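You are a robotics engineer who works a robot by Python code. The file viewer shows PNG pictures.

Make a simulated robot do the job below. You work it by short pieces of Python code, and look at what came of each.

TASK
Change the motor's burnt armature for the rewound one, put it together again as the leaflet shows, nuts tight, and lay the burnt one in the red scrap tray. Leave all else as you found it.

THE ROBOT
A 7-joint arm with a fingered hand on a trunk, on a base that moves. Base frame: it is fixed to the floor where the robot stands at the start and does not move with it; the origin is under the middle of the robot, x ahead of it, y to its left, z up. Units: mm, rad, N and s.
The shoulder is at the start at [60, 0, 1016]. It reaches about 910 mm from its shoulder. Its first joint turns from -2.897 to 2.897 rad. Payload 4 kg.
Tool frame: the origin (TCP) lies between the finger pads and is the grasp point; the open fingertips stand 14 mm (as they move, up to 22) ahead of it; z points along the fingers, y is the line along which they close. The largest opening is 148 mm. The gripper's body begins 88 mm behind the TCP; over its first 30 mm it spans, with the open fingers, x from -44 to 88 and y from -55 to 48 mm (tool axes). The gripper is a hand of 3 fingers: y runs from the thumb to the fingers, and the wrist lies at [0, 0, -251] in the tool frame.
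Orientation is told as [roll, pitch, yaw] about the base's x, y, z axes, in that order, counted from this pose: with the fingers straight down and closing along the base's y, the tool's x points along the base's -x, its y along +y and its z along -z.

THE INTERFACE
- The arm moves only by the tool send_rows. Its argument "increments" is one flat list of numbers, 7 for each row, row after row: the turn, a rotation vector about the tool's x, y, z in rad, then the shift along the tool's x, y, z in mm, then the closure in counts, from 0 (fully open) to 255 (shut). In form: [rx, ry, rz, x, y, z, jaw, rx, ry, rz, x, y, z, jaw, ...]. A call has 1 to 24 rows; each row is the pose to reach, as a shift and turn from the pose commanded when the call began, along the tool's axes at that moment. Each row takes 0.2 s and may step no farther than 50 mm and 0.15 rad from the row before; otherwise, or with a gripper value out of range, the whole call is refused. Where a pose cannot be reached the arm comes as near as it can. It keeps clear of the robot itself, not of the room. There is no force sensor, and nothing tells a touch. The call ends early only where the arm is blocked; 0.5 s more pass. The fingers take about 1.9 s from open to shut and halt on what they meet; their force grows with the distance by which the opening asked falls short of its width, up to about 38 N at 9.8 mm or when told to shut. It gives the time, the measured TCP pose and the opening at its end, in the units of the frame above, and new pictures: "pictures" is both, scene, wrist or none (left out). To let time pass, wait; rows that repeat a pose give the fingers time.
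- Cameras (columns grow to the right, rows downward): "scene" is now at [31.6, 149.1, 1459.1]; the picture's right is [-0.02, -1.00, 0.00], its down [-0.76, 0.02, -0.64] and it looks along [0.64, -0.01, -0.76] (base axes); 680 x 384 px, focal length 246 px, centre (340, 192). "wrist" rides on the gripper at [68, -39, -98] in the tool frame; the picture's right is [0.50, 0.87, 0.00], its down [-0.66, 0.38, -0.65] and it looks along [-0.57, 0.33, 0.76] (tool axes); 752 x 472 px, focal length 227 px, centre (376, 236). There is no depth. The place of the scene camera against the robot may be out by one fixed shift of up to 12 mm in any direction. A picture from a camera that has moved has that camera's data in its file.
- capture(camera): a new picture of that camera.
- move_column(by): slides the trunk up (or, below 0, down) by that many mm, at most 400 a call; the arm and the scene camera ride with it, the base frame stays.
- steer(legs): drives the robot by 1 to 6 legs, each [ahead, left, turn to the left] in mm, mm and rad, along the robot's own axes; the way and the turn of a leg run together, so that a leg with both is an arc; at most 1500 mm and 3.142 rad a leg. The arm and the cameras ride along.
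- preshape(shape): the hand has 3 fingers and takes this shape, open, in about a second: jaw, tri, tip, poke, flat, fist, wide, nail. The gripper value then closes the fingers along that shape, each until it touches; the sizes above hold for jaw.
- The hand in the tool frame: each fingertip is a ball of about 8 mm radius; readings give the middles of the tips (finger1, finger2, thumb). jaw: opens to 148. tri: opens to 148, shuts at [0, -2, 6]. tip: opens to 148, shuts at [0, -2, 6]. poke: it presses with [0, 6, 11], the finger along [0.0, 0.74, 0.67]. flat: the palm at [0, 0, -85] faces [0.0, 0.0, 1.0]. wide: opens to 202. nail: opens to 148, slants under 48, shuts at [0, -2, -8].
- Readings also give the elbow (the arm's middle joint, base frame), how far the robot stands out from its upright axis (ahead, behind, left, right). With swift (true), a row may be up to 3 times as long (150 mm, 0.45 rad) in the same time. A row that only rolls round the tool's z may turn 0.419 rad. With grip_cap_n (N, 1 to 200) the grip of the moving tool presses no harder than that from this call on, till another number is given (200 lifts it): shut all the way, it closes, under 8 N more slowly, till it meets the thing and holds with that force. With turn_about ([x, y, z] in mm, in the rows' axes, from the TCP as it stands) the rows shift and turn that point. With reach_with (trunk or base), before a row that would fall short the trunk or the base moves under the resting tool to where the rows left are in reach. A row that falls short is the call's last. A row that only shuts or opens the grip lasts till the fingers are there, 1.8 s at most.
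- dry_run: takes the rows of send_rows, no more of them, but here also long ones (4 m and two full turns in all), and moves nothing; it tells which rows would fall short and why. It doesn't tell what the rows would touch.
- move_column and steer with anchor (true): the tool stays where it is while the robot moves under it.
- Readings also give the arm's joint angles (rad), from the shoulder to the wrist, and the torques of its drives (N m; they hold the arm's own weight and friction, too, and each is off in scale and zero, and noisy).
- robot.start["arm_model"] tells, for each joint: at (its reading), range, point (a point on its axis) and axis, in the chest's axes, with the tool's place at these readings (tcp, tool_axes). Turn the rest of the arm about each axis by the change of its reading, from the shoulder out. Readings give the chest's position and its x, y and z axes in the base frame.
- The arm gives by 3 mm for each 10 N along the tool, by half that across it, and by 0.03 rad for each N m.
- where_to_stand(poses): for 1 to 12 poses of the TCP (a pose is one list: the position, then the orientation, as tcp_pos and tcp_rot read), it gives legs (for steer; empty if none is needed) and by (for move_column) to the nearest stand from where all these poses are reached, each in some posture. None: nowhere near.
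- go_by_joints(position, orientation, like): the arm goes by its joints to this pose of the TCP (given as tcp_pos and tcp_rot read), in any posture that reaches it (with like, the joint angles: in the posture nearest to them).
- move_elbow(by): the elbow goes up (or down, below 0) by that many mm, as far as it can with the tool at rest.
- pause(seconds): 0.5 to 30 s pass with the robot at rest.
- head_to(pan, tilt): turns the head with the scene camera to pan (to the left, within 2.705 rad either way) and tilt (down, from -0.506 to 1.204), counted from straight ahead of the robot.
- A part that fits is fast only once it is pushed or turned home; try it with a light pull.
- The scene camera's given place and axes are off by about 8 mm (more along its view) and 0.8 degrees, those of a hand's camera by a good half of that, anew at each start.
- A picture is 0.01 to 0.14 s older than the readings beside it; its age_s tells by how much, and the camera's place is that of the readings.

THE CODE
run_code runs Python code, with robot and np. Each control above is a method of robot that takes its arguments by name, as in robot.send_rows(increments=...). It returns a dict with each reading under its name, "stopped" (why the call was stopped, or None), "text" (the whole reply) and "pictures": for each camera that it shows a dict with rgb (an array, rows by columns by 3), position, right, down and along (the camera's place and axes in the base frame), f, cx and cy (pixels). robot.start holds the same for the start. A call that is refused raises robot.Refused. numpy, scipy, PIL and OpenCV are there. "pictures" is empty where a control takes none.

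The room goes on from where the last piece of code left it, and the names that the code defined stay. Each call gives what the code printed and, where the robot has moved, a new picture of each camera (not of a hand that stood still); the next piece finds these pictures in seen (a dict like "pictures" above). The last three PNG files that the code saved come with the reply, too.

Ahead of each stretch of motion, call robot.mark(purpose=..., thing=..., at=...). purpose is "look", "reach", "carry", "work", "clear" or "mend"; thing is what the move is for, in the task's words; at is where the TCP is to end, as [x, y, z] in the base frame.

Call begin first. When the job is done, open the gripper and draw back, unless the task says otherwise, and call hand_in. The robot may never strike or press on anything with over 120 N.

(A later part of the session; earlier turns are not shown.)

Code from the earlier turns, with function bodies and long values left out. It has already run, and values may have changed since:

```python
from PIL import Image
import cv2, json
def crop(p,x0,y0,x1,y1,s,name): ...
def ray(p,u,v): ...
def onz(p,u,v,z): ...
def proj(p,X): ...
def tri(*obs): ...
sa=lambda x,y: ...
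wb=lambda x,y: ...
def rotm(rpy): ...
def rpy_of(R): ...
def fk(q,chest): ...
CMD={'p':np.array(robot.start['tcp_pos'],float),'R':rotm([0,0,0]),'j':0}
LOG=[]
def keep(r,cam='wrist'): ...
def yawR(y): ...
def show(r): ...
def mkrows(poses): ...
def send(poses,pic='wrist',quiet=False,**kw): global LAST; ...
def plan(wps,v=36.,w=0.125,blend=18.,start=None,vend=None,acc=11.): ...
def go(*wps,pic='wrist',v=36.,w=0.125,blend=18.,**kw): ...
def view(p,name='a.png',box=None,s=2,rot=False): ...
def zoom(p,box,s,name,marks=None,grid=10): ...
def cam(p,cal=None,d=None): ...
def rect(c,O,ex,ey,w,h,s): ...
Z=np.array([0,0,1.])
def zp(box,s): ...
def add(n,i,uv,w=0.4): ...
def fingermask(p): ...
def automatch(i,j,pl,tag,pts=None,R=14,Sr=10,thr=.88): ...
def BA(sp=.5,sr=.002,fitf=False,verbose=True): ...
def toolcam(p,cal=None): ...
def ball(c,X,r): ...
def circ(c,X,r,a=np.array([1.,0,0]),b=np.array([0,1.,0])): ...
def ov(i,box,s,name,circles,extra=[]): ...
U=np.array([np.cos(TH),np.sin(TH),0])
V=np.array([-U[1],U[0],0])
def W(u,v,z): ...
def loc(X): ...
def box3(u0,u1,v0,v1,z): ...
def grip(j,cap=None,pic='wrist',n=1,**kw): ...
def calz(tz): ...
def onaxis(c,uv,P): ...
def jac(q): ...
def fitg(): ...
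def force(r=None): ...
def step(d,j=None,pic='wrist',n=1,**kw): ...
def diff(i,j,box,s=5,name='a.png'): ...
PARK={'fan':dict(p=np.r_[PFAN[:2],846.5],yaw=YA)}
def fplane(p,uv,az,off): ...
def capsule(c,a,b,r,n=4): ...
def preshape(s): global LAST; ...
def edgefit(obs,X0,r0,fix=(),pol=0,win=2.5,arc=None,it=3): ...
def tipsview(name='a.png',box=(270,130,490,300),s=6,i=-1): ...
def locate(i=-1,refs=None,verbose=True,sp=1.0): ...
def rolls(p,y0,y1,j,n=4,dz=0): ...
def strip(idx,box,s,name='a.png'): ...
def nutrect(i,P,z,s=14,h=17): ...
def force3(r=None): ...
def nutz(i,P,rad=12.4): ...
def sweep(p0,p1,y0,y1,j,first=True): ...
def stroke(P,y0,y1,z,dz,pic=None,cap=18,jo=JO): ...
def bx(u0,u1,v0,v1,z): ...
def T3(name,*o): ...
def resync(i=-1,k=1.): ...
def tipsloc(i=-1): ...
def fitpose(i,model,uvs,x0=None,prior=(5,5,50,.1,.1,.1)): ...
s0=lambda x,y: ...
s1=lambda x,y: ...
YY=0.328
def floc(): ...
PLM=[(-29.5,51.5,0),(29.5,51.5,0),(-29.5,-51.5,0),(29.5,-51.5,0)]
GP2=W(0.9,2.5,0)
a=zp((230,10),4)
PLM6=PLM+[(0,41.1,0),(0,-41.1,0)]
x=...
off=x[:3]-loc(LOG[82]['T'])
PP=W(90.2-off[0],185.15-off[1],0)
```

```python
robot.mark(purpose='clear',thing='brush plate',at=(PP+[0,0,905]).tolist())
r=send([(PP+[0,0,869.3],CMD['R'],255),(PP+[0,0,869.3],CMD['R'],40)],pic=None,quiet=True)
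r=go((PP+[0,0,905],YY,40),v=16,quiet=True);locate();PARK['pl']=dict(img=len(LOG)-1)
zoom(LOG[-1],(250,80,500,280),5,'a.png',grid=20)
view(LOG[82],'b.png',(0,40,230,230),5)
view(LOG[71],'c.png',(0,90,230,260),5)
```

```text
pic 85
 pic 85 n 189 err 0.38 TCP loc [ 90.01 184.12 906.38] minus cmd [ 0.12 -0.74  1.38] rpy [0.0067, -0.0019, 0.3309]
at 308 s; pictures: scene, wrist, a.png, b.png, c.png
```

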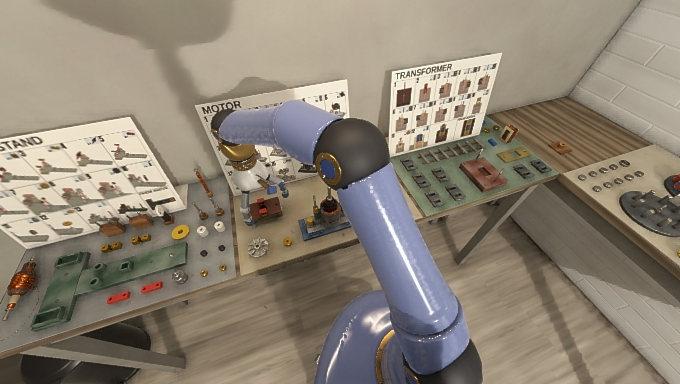

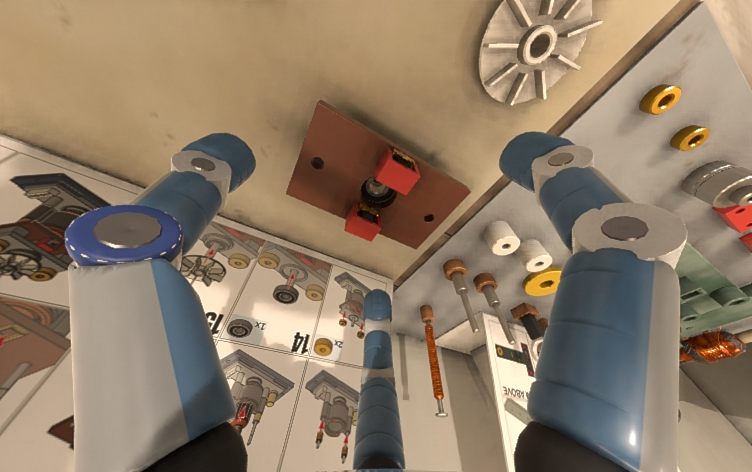

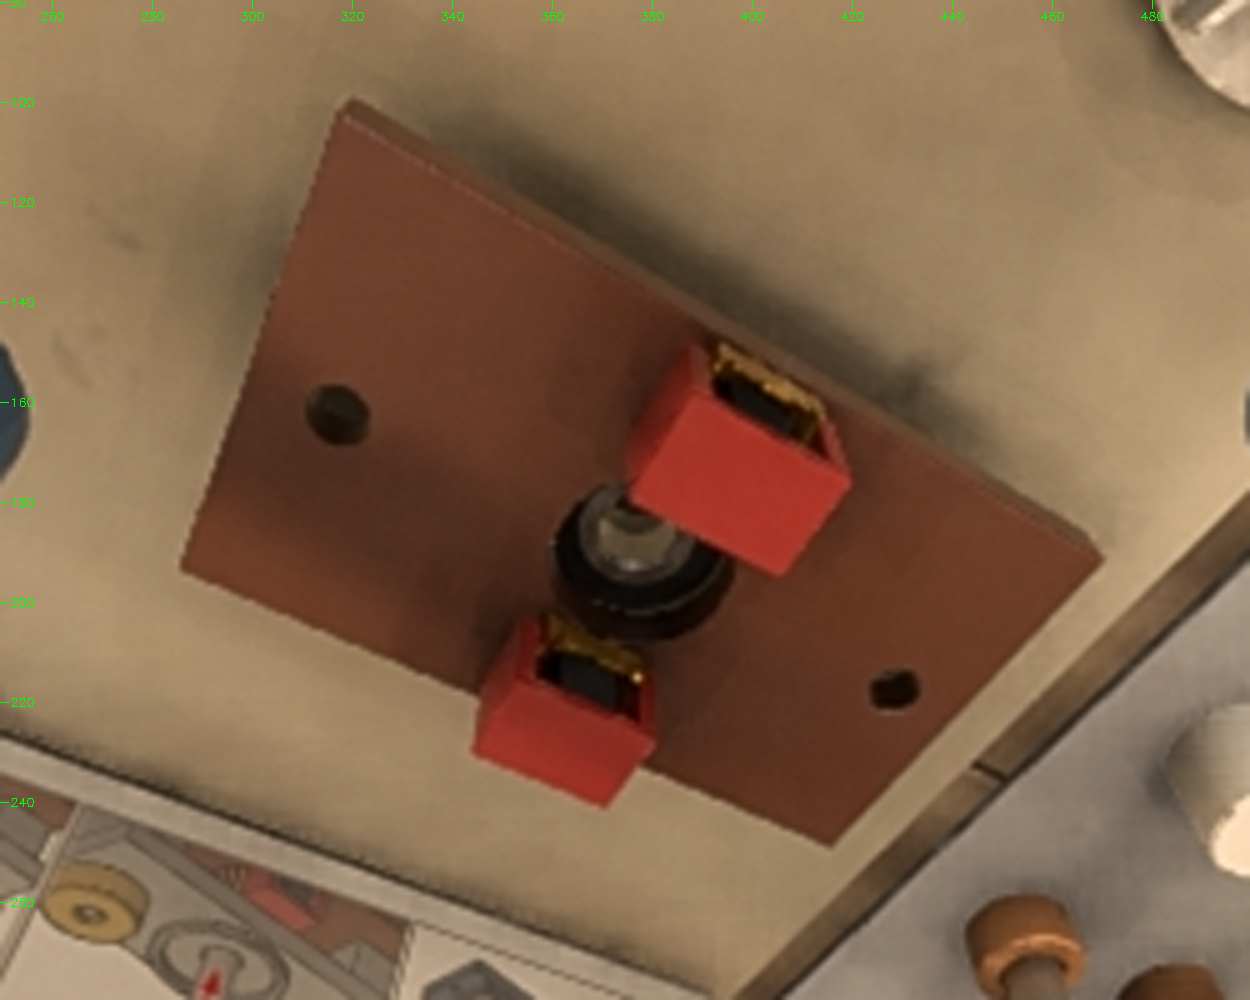

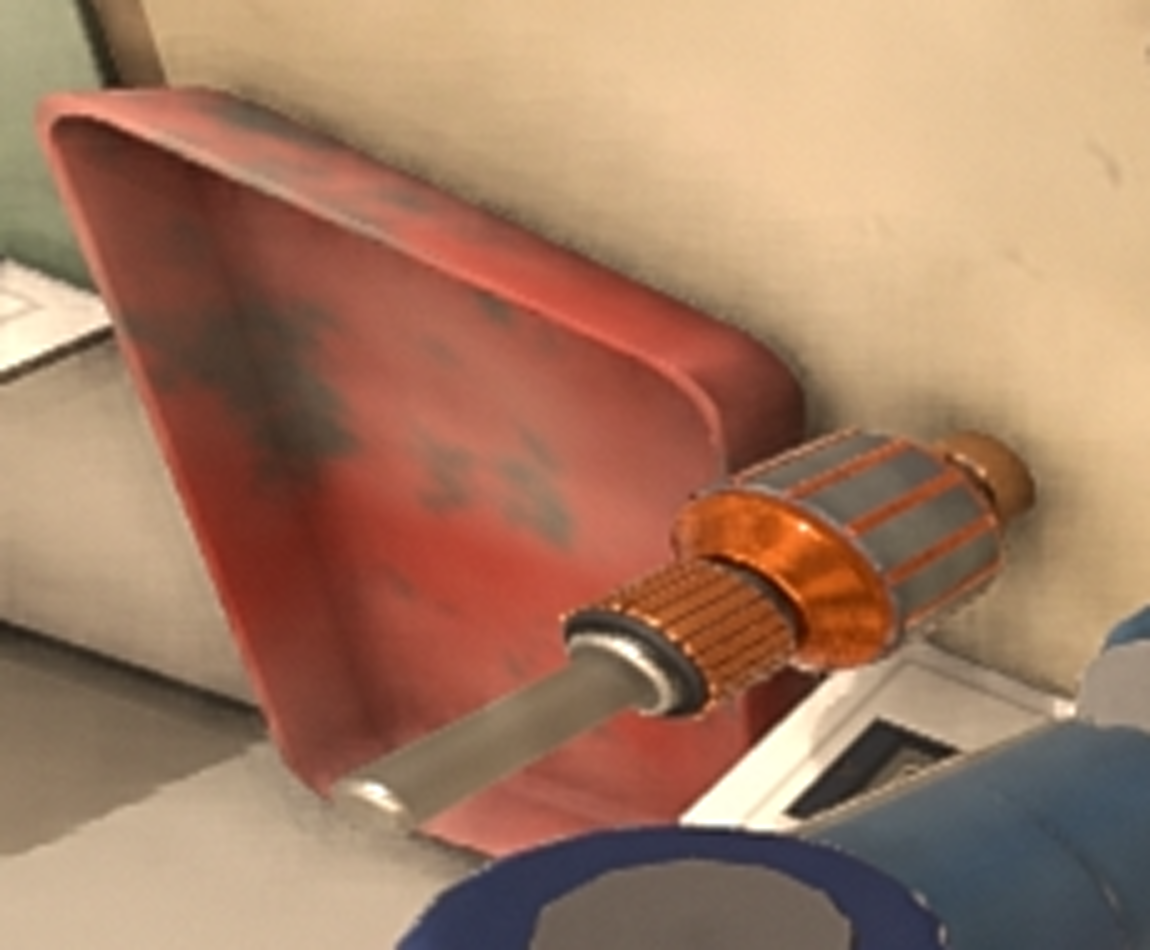

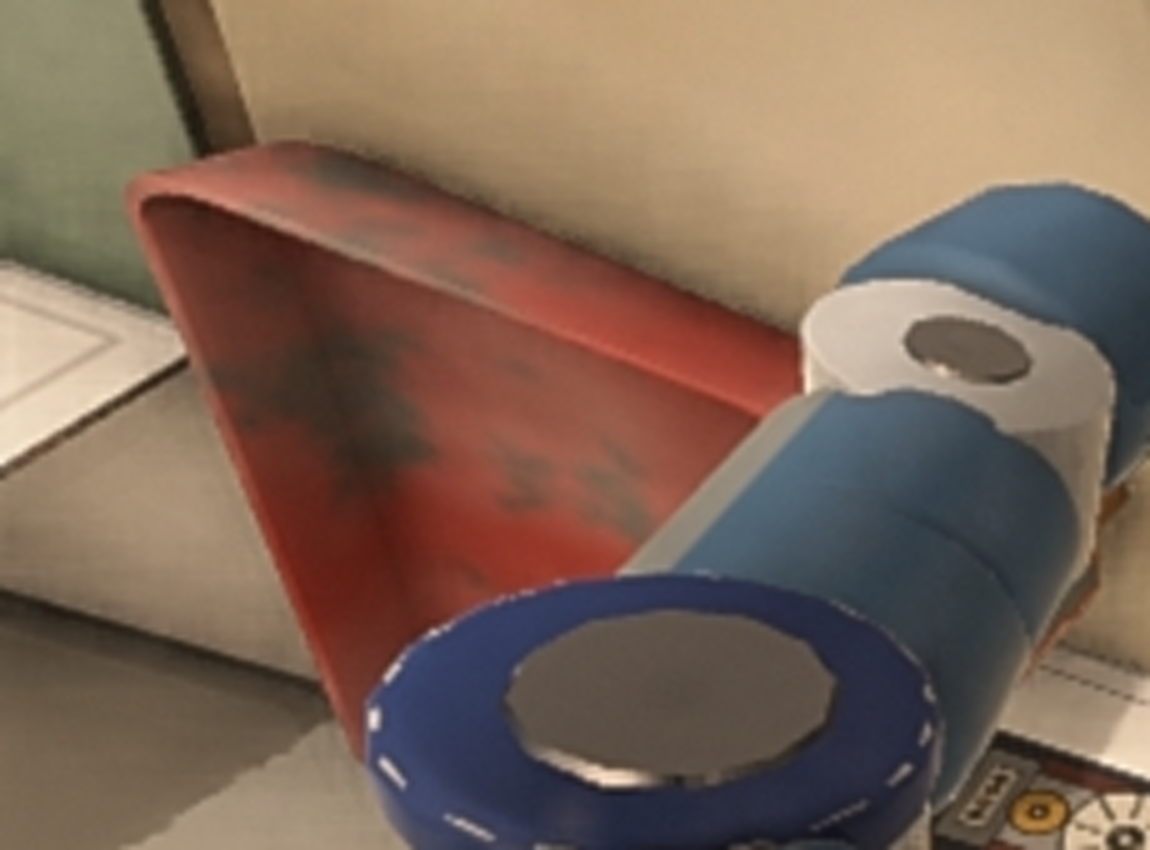

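```python
for i in(0,1,2,46,48,75): locate(i,verbose=False)
def rv(i,z,name,u0=360,v0=-60,w=300,h=280,s=3):
    I=rect(cam(LOG[i]),W(u0,v0,z),-V,-U,w,h,s)[0].copy()
    for v in range(v0//20*20,v0-w,-20):
        X=int((v0-v)*s);cv2.line(I,(X,0),(X,10),(0,255,0),1);cv2.putText(I,str(v),(X-16,22),0,.4,(0,255,0),1)
    for u in range(u0//20*20,u0-h,-20):
        Y=int((u0-u)*s);cv2.line(I,(0,Y),(10,Y),(0,255,0),1);cv2.putText(I,str(u),(12,Y+4),0,.4,(0,255,0),1)
    if name: Image.fromarray(I).save(name)
    return I
Image.fromarray(np.hstack([rv(1,855,None,s=2.6),rv(2,855,None,s=2.6)])).save('a.png')
zoom(LOG[1],(195,200,345,340),7,'b.png')
zoom(LOG[2],(255,210,375,345),7,'c.png')
```

```text
at 308 s; pictures: a.png, b.png, c.png
```

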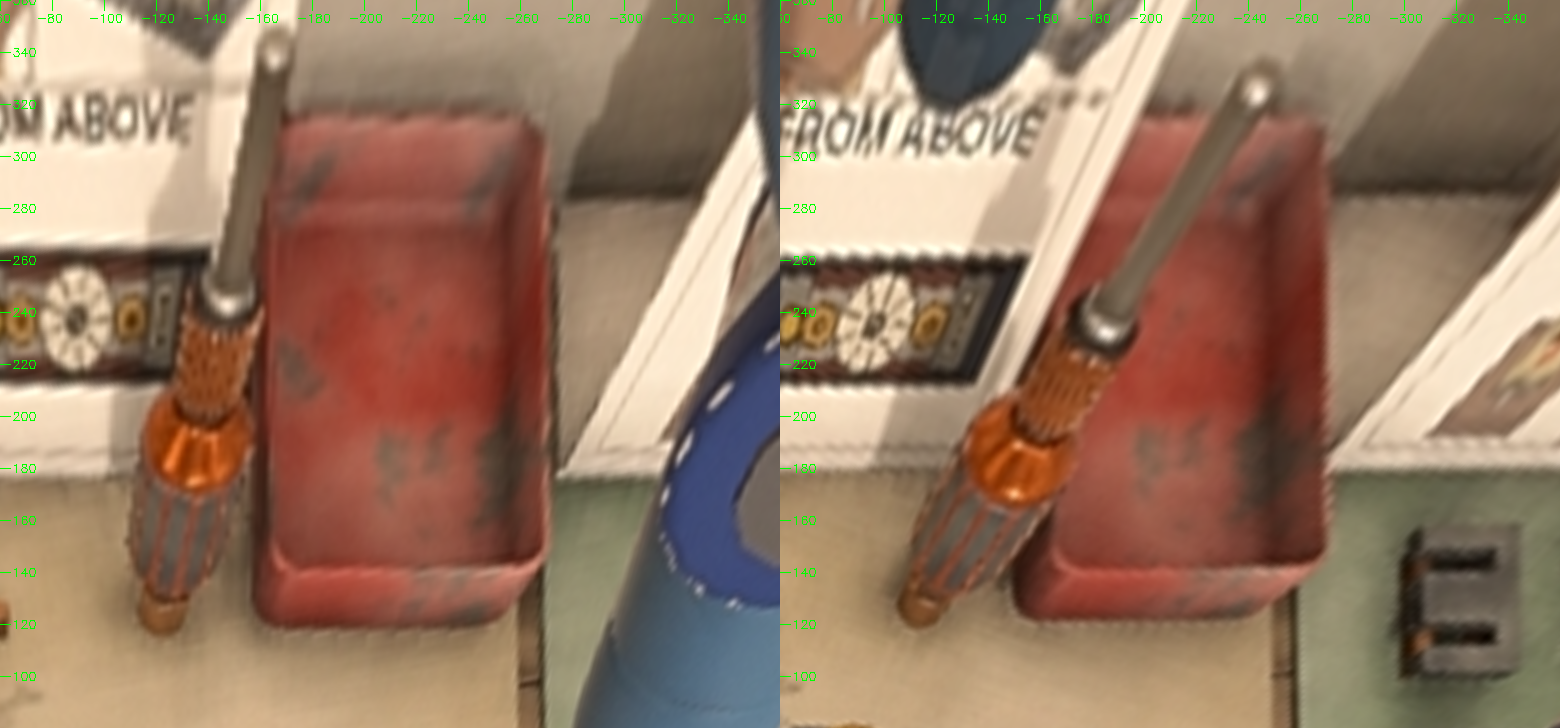

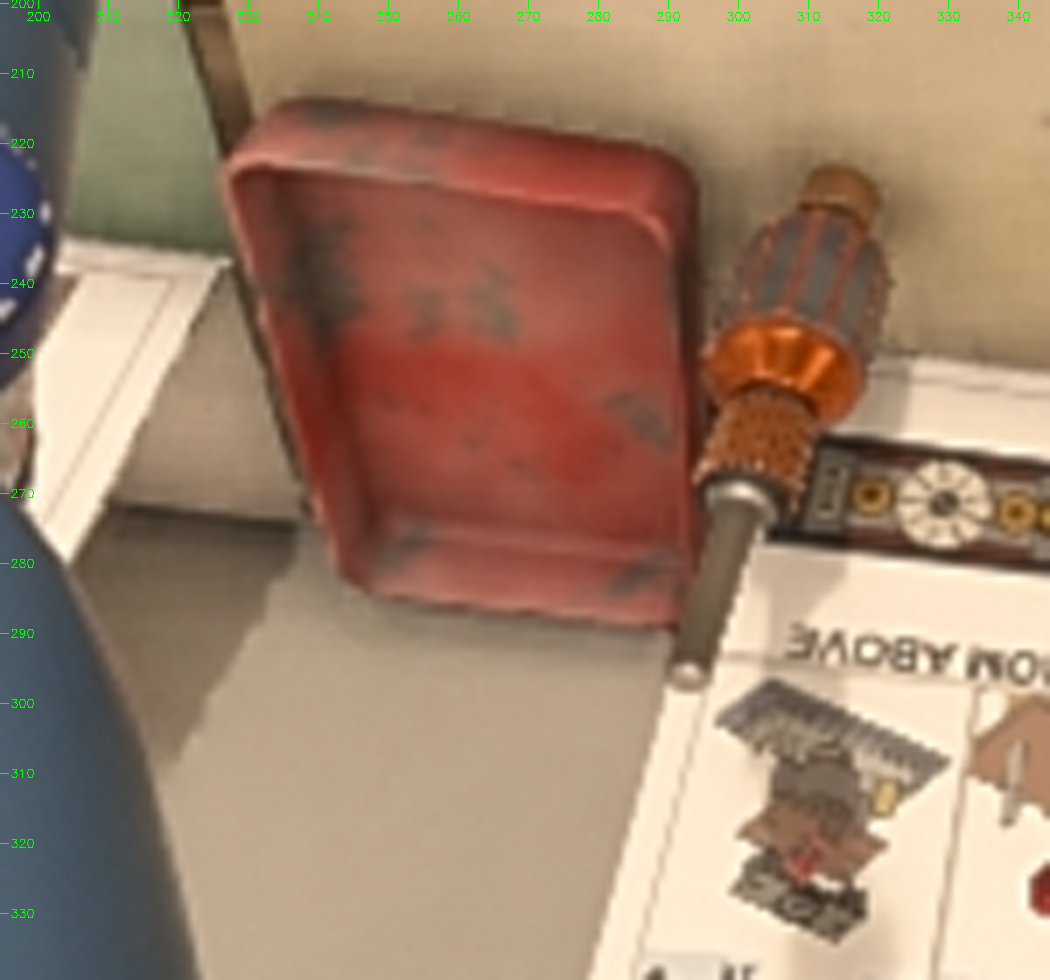

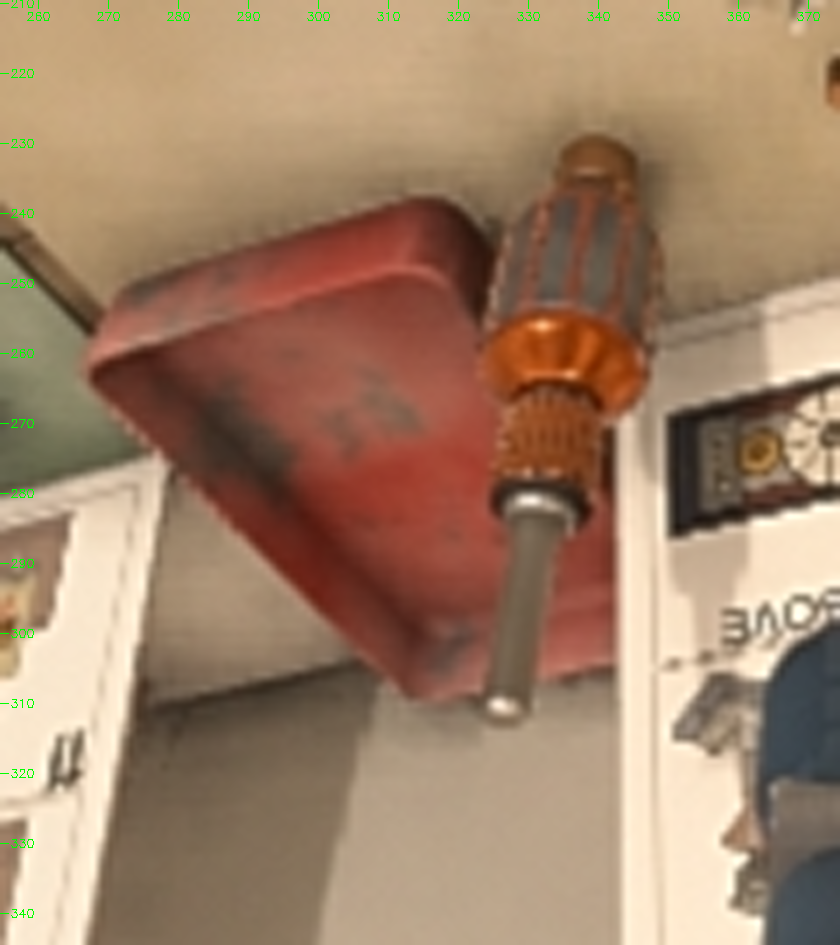

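```python
import inspect
import os
sc=robot.capture(camera='scene')
p=sc['pictures']['scene']
Image.fromarray(cv2.resize(p['rgb'],None,fx=2,fy=2,interpolation=cv2.INTER_CUBIC)).save('a.png')
Image.fromarray(cv2.resize(LOG[85]['rgb'],None,fx=2,fy=2,interpolation=cv2.INTER_CUBIC)).save('b.png')
for i,q in enumerate(LOG): print(i,np.round(loc(q['tp'])),np.round(q['tr'],2), end=' | ')
```

```text
0 [-185. -248. 1036.] [0. 0. 0.] | 1 [ -64.  -54. 1069.] [-0.  0.  0.] | 2 [  -5.   -6. 1040.] [ 0.   -0.   -0.55] | 3 [   1.    0. 1008.] [-0.   0.  -0.2] | 4 [  1.  -1. 992.] [ 0.   0.  -0.2] | 5 [   1.   -1. 1000.] [-0.   0.  -0.2] | 6 [   1.   83. 1022.] [-0.   0.  -0.2] | 7 [-13. 223. 847.] [-0.   0.  -0.2] | 8 [-14. 225. 847.] [-0.   0.  -0.2] | 9 [-14. 224. 886.] [ 0.   0.  -0.2] | 10 [  1.   0. 991.] [-0.   0.  -0.2] | 11 [  2.  -2. 976.] [-0.   0.  -0.2] | 12 [  2.  -1. 978.] [ 0.   0.  -0.2] | 13 [  2.  -2. 974.] [ 0.   0.  -0.2] | 14 [  2.  -1. 996.] [-0.   0.  -0.2] | 15 [ -3.  -1. 964.] [-0.   0.  -0.2] | 16 [ -1.   0. 961.] [-0.   0.  -0.2] | 17 [ -2.  -0. 960.] [-0.   0.  -0.2] | 18 [ -2.  -1. 961.] [ 0.   0.  -0.2] | 19 [ -1.  -3. 976.] [-0.   0.  -0.2] | 20 [  2. -42. 998.] [-0.   0.  -0.2] | 21 [ -1. -42. 974.] [ 0.    0.   -0.18] | 22 [ -1. -42. 973.] [ 0.    0.   -0.18] | 23 [  0. -42. 976.] [-0.    0.    0.88] | 24 [ -0. -41. 978.] [-0.    0.    0.93] | 25 [ -0. -41. 980.] [0.   0.   0.92] | 26 [  0. -40. 984.] [0.   0.   0.92] | 27 [  1. -41. 976.] [-0.   -0.    0.92] | 28 [  2. -41. 976.] [-0.    0.    0.93] | 29 [  2. -42. 976.] [-0.    0.    0.92] | 30 [  1. -42. 975.] [0.   0.   0.94] | 31 [  1. -42. 976.] [0.   0.   0.94] | 32 [  1. -42. 976.] [-0.    0.    0.93] | 33 [ -0. -42. 976.] [-0.    0.    0.94] | 34 [ -0. -41. 976.] [0.   0.   0.94] | 35 [  0. -40.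 977.] [0.   0.   0.94] | 36 [  0. -41. 976.] [0.   0.   0.93] | 37 [  0. -41. 976.] [ 0.01 -0.    0.94] | 38 [ -0. -42. 977.] [ 0.   -0.    0.94] | 39 [ -0. -42. 977.] [-0.    0.    0.94] | 40 [ -0. -42. 977.] [0.01 0.   0.93] | 41 [  0. -42. 978.] [0.   0.   0.94] | 42 [  1. -41. 978.] [0.   0.   0.94] | 43 [  1. -41. 978.] [0.   0.   0.94] | 44 [  1. -41. 978.] [0.   0.   0.93] | 45 [  0. -41. 981.] [0.   0.   0.94] | 46 [   0.  -41. 1000.] [0.   0.   0.94] | 47 [ -25. -145.  843.] [0.   0.   0.94] | 48 [ -25. -145.  872.] [0.   0.   0.93] | 49 [  1.  41. 995.] [-0.    0.   -1.34] | 50 [  0.  41. 976.] [-0.    0.   -0.12] | 51 [ -0.  41. 976.] [-0.    0.   -0.12] | 52 [ -2.  40. 977.] [ 0.   -0.   -0.11] | 53 [ -2.  40. 978.] [-0.    0.   -0.11] | 54 [ -0.  40. 979.] [-0.   -0.   -0.11] | 55 [  1.  39. 980.] [ 0.    0.   -0.12] | 56 [  1.  39. 980.] [ 0.    0.   -0.11] | 57 [  1.  40. 980.] [ 0.   -0.   -0.11] | 58 [  0.  40. 980.] [ 0.   -0.   -0.11] | 59 [  0.  40. 983.] [ 0.   -0.   -0.11] | 60 [-25. 139. 840.] [ 0.   -0.   -0.12] | 61 [-26. 141. 838.] [ 0.   -0.   -0.12] | 62 [-26. 141. 839.] [ 0.   -0.   -0.12] | 63 [-25. 141. 870.] [ 0.   -0.   -0.12] | 64 [-11.  16. 984.] [-0.   -0.   -0.18] | 65 [-10.  14. 964.] [ 0.    0.   -0.18] | 66 [-10.  13. 972.] [ 0.    0.   -0.18] | 67 [ -8.  14. 973.] [ 0.    0.   -0.18] | 68 [ 10.  16. 982.] [-0.01 -0.   -1.24] | 69 [ 10.  16. 964.] [ 0.01  0.   -1.25] | 70 [ 10.  16. 969.] [ 0.01  0.   -1.24] | 71 [  1.  10. 982.] [-0.   -0.    0.32] | 72 [  1.   7. 962.] [-0.    0.    0.33] | 73 [  2.   5. 970.] [-0.   -0.    0.33] | 74 [  1.   2. 982.] [ 0.   -0.    0.33] | 75 [  24.   50. 1036.] [ 0.   -0.    0.33] | 76 [ 90. 185. 853.] [ 0.   -0.    0.33] | 77 [ 90. 184. 852.] [ 0.   -0.    0.33] | 78 [ 91. 185. 886.] [ 0.   -0.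    0.33] | 79 [ -1.   6. 967.] [0.   0.   0.32] | 80 [ -0.   7. 937.] [0.   0.   0.32] | 81 [  1.   1. 948.] [0.   0.   0.32] | 82 [  26.   55. 1030.] [0.   0.   0.32] | 83 [ 89. 186. 870.] [0.   0.   0.33] | 84 [ 89. 184. 870.] [ 0.   -0.    0.33] | 85 [ 90. 185. 908.] [ 0.01 -0.    0.33] |
at 308 s; pictures: a.png, b.png
```

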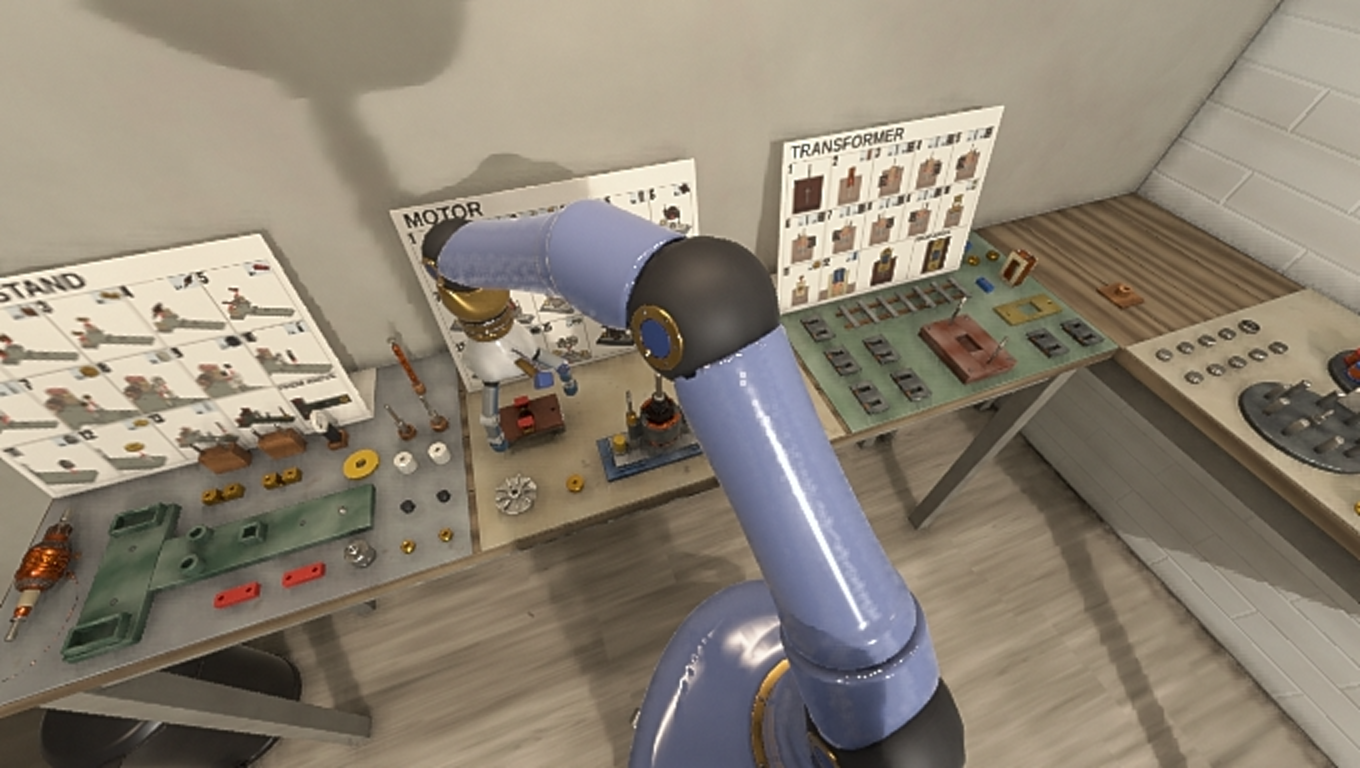

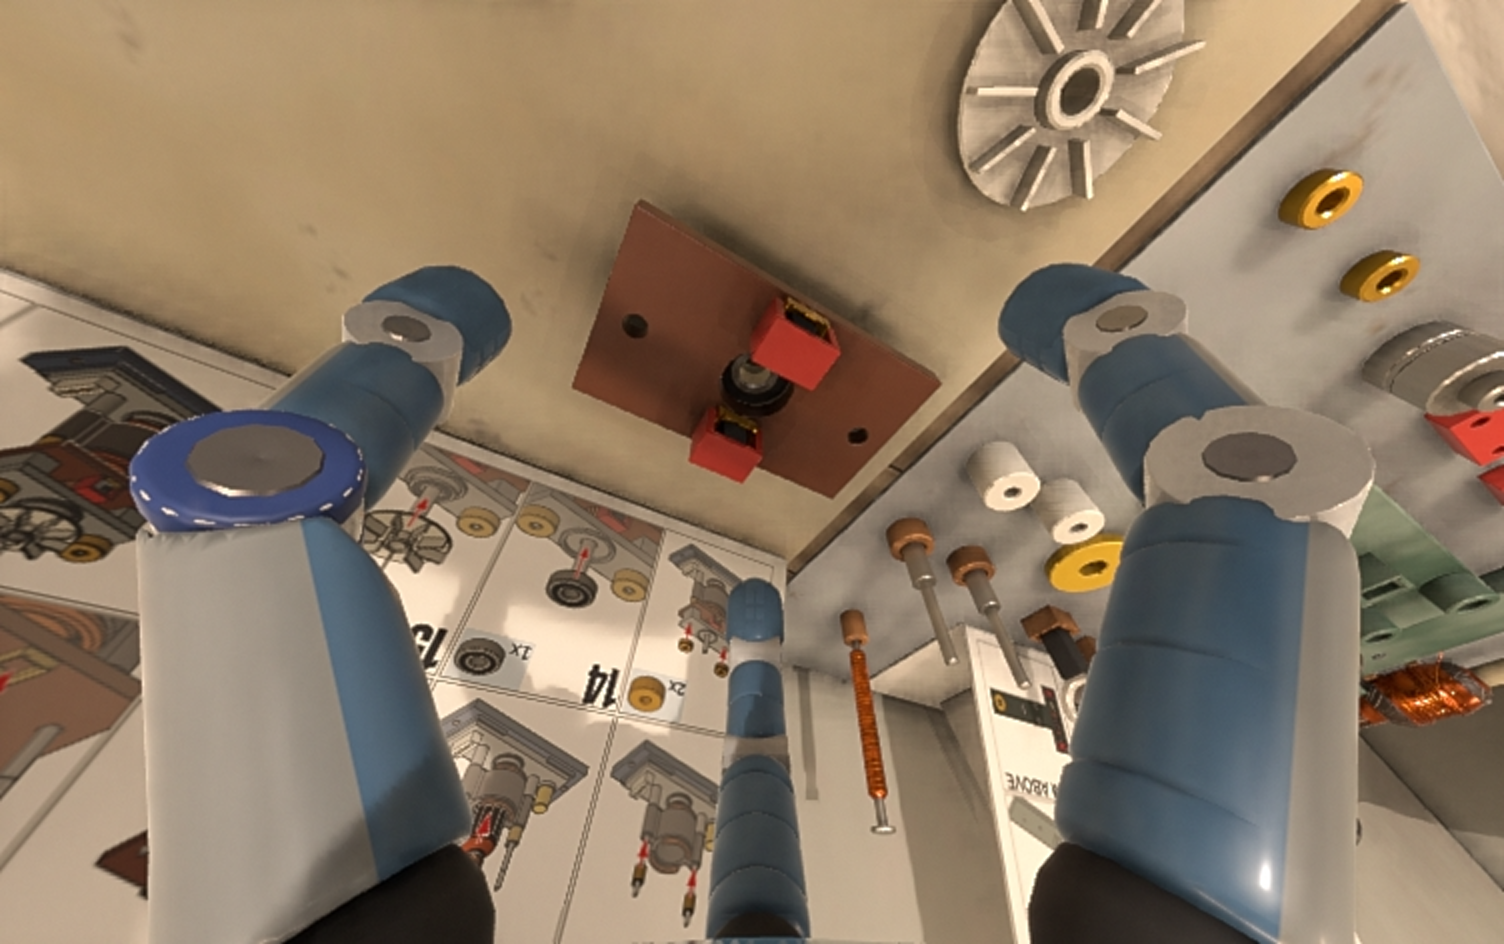

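```python
for n,i in zip('abc',(82,48,1)):
    Image.fromarray(cv2.resize(LOG[i]['rgb'][::-1,::-1].copy(),None,fx=2,fy=2,interpolation=cv2.INTER_CUBIC)).save(n+'.png')
print(os.listdir('pics')[:20],len(os.listdir('pics')))
```

```text
['024_wrist.json', '115_wrist.png', '136_wrist.png', '001_scene.png', '090_scene.png', '154_wrist.png', '122_wrist.png', '157_wrist.png', '173_wrist.png', '087_wrist.png', '125_wrist.png', '100_scene.json', '020_scene.png', '076_wrist.png', '170_wrist.png', '155_wrist.png', '140_wrist.json', '105_wrist.json', '158_wrist.png', '129_scene.json'] 408
at 308 s; pictures: a.png, b.png, c.png
```

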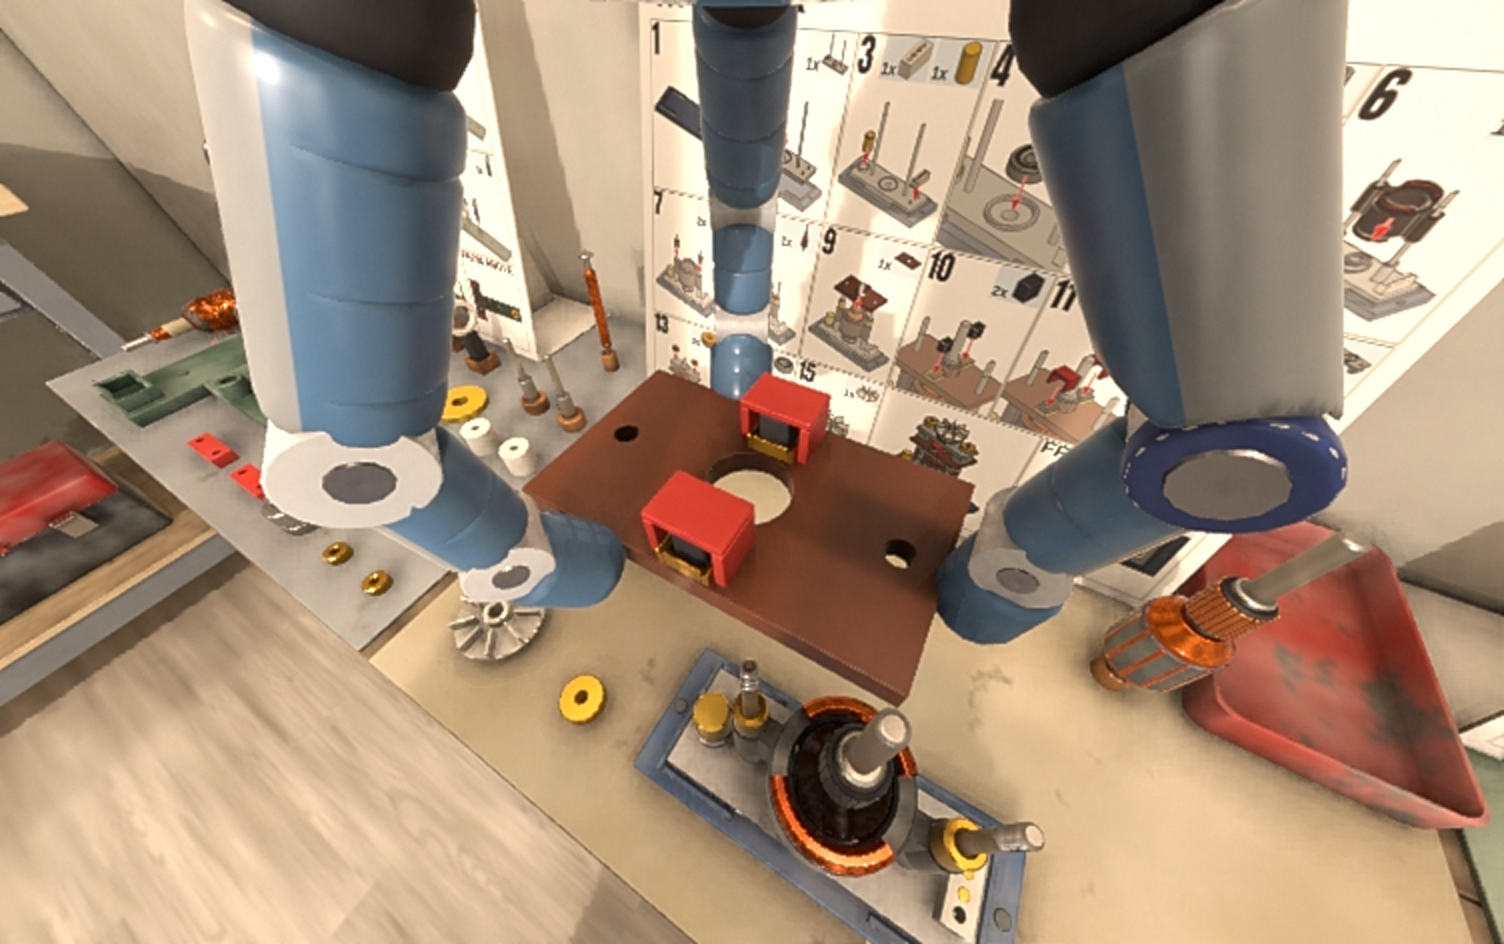

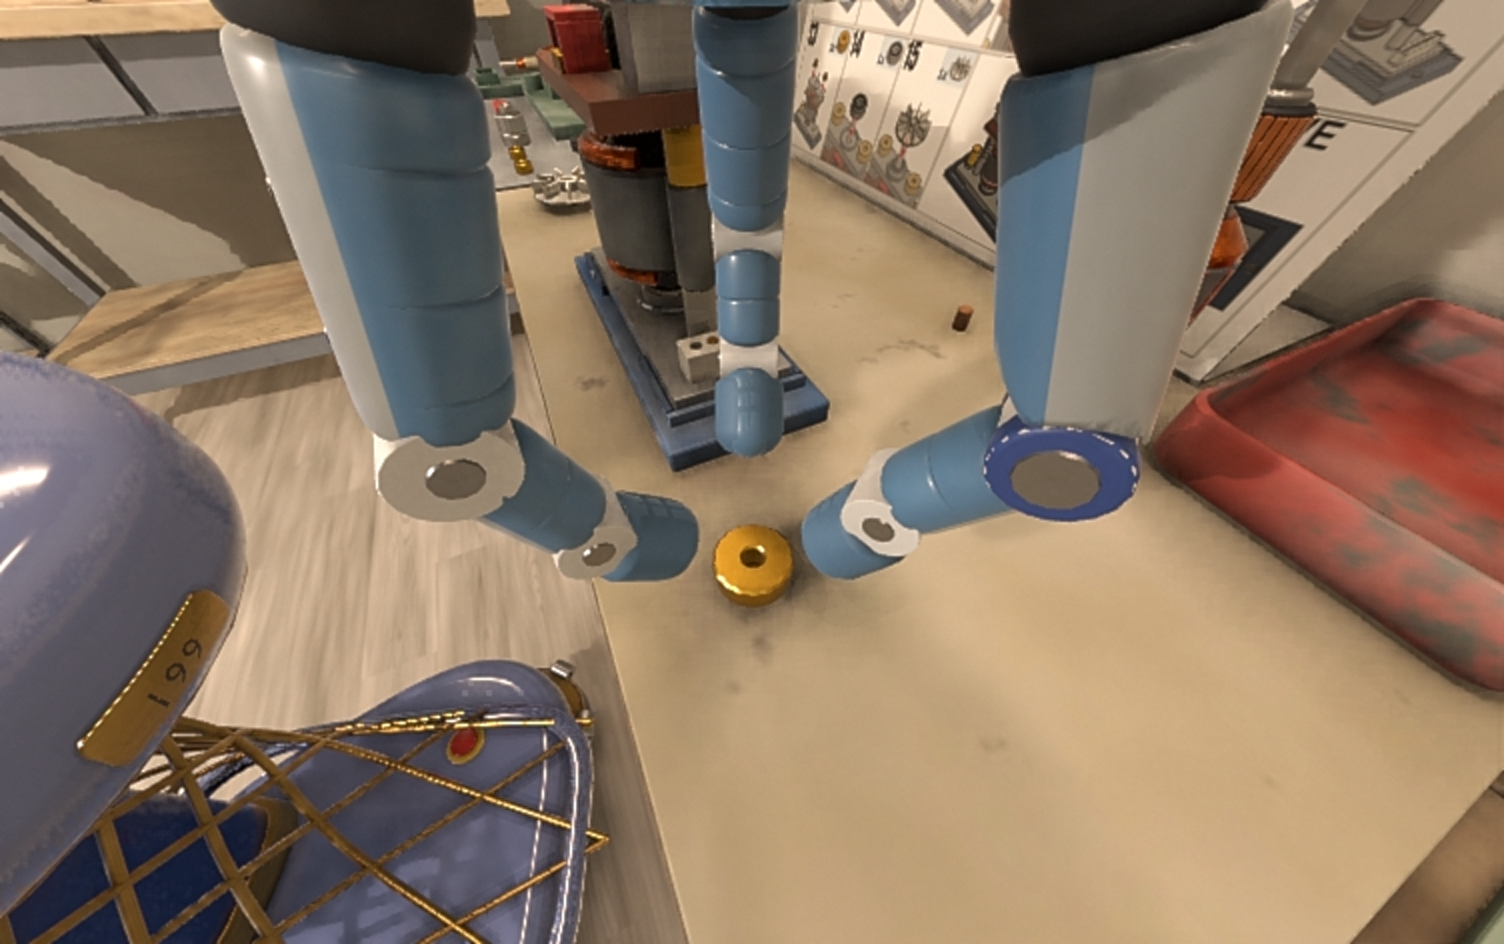

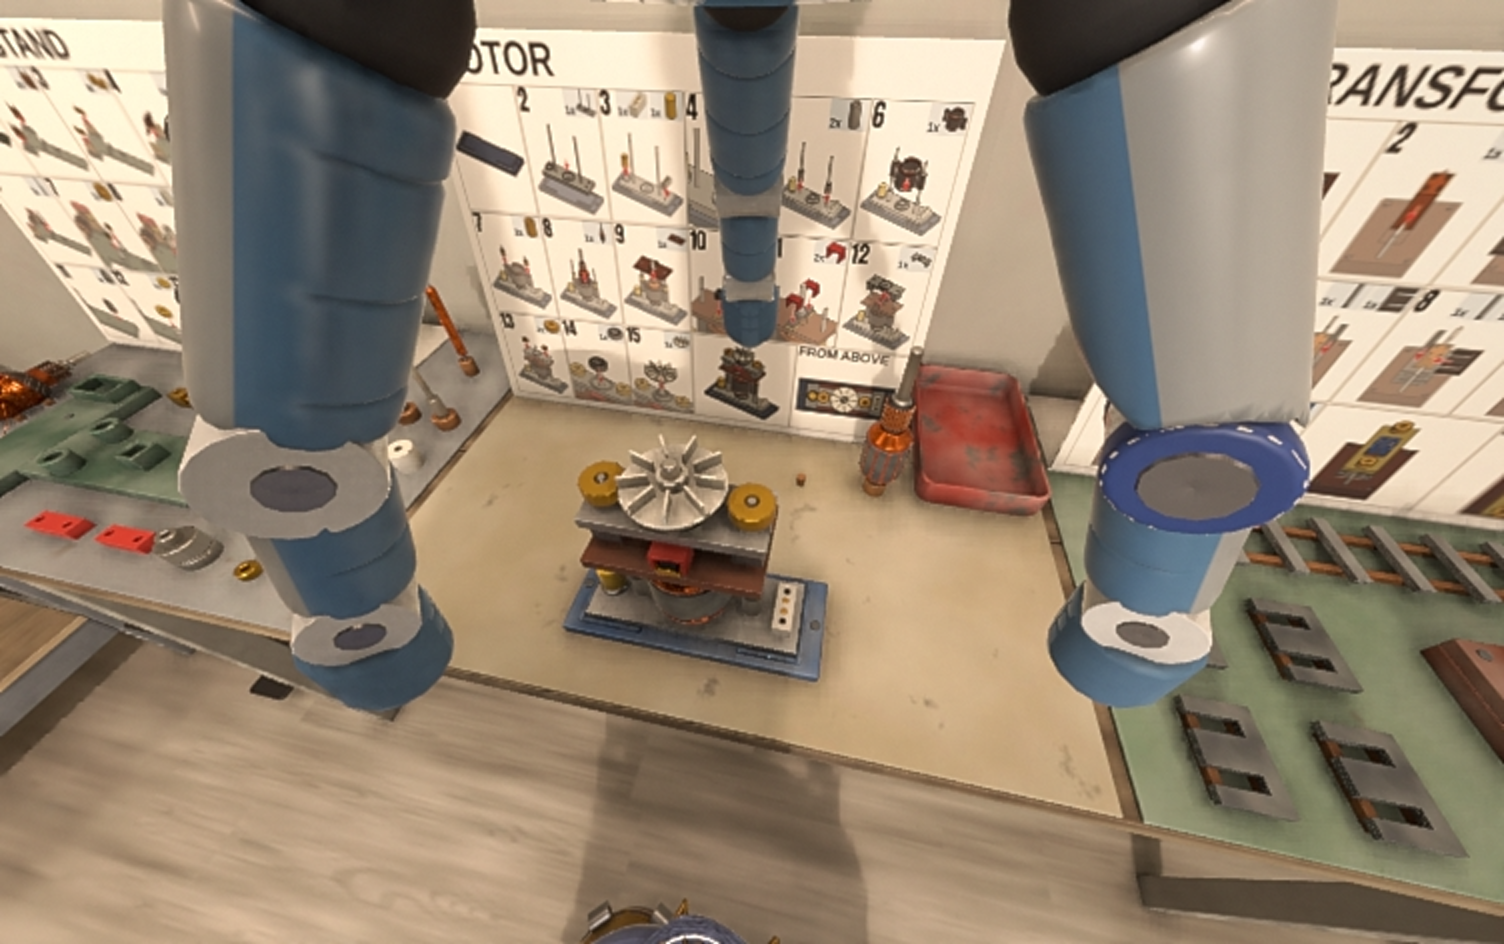

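```python
AR=W(148,-127.4,0)
def prof(i,P,z0=820,z1=1000,w=35,s=5):
    c=cam(LOG[i]);e=P-c['position'];e[2]=0;e/=np.linalg.norm(e);ex=np.cross(e,Z)
    I=rect(c,P+[0,0,z1]-ex*w,ex,-Z,2*w,z1-z0,s)[0].copy()
    for z in range(z0,z1,10):
        y=int((z1-z)*s);cv2.line(I,(0,y),(12,y),(0,255,0),1);cv2.putText(I,str(z),(14,y+4),0,.4,(0,255,0),1)
    cv2.putText(I,str(i),(w*s+60,20),0,.6,(0,255,0),2)
    cv2.line(I,(w*s,0),(w*s,20),(0,255,0),1)
    return I
ids=[i for i in range(len(LOG)) if 20<proj(cam(LOG[i]),AR+[0,0,900])[0]<732 and 20<proj(cam(LOG[i]),AR+[0,0,900])[1]<452]
print(ids)
Image.fromarray(np.hstack([prof(i,AR) for i in (0,1,22,47,48)])).save('a.png')
Image.fromarray(np.hstack([prof(i,AR) for i in (49,68,69,75,80)])).save('b.png')
```

```text
[0, 1, 2, 3, 4, 5, 6, 10, 11, 12, 13, 14, 15, 16, 17, 18, 19, 20, 21, 22, 23, 24, 25, 26, 27, 28, 29, 30, 31, 32, 33, 34, 35, 36, 37, 38, 39, 40, 41, 42, 43, 44, 45, 46, 47, 48, 49, 50, 51, 52, 53, 54, 55, 56, 57, 58, 59, 63, 64, 65, 66, 67, 68, 69, 70, 71, 72, 73, 74, 75, 79, 80, 81, 82]
at 308 s; pictures: a.png, b.png
```

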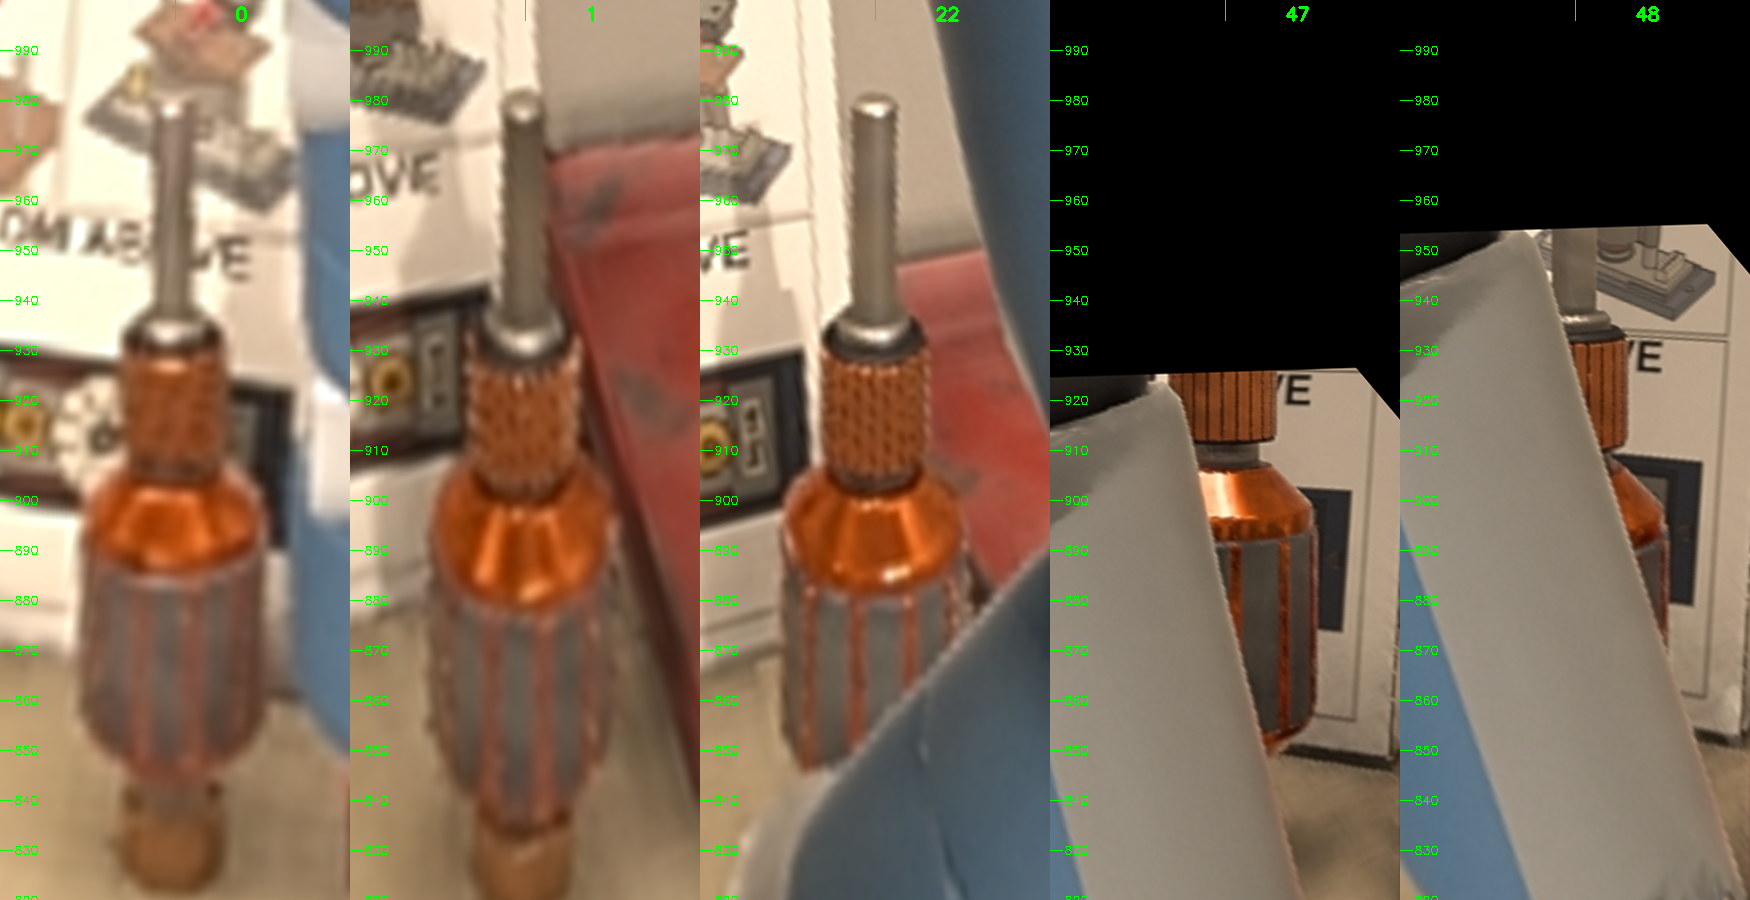

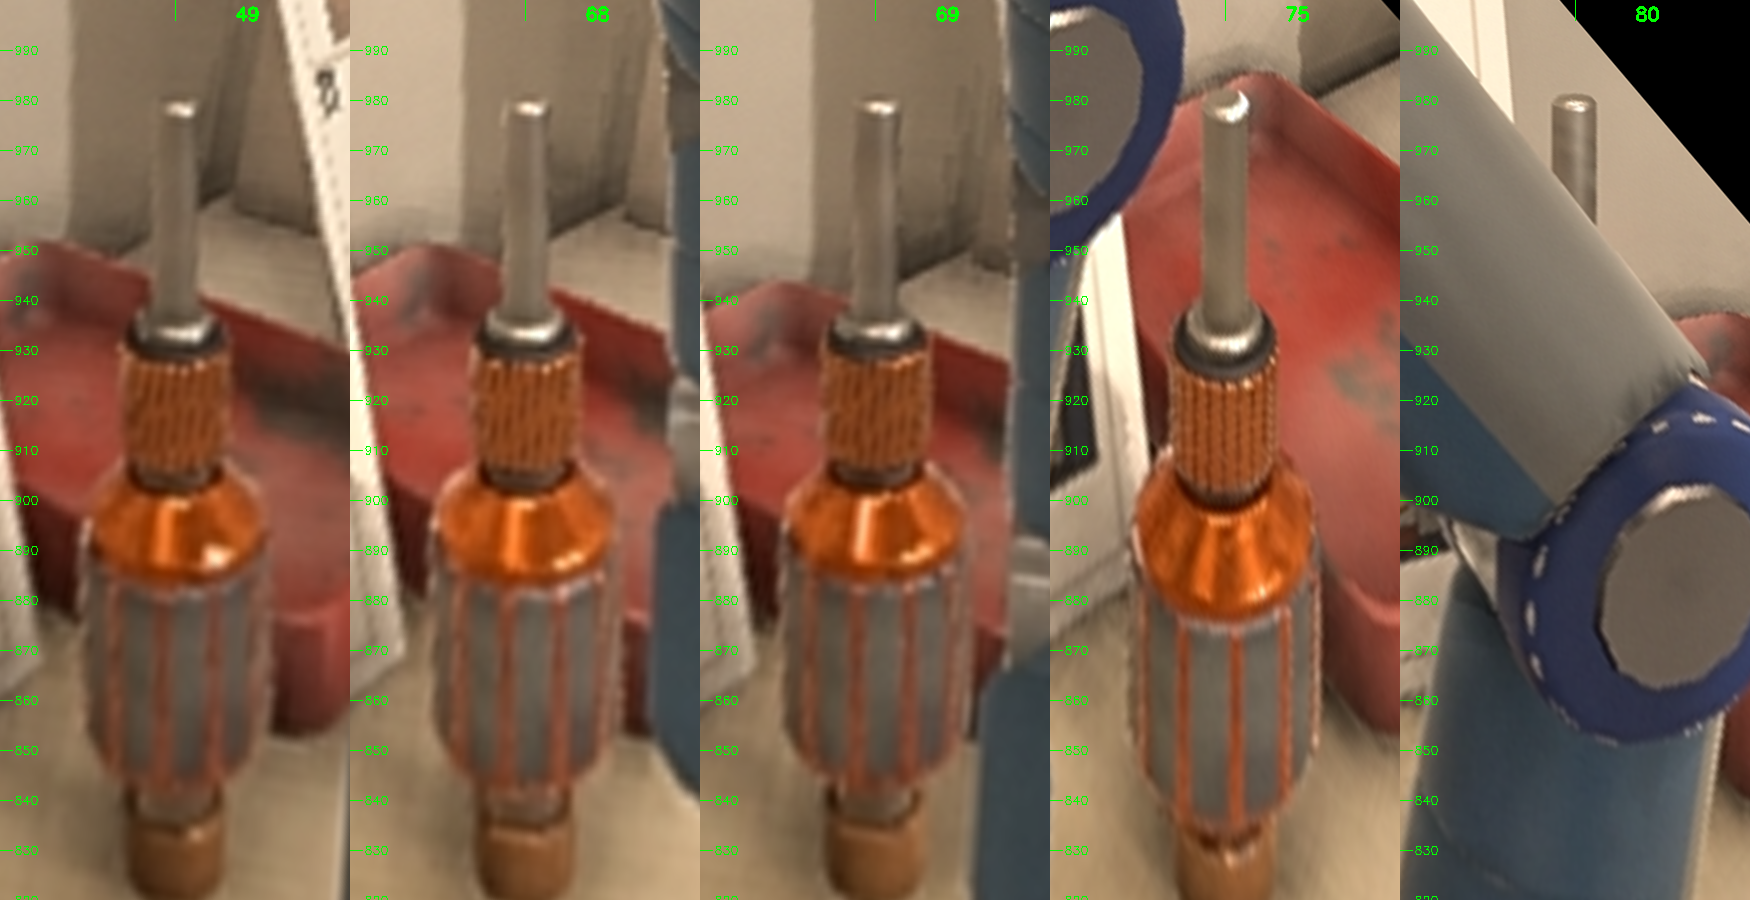

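```python
def top(i,z,u0,u1,v0,v1,s=3,grid=20):
    c=cam(LOG[i]);I=rect(c,W(u1,v1,z),-V,-U,v1-v0,u1-u0,s)[0].copy()
    for u in range(-(-u0//grid)*grid,u1,grid):
        y=int((u1-u)*s);cv2.line(I,(0,y),(10,y),(0,255,0),1);cv2.putText(I,str(u),(12,y+4),0,.4,(0,255,0),1)
    for v in range(-(-v0//grid)*grid,v1,grid):
        x=int((v1-v)*s);cv2.line(I,(x,0),(x,10),(0,255,0),1);cv2.putText(I,str(v),(x-16,22),0,.4,(0,255,0),1)
    cv2.putText(I,f'{i} z{z}',(60,50),0,.6,(0,255,255),2)
    return I
Image.fromarray(np.hstack([top(i,855,120,340,-295,-135) for i in (1,82,48,69)])).save('a.png')
Image.fromarray(np.hstack([top(i,829,120,340,-295,-135) for i in (1,82,48,69)])).save('b.png')
```

```text
at 308 s; pictures: a.png, b.png
```

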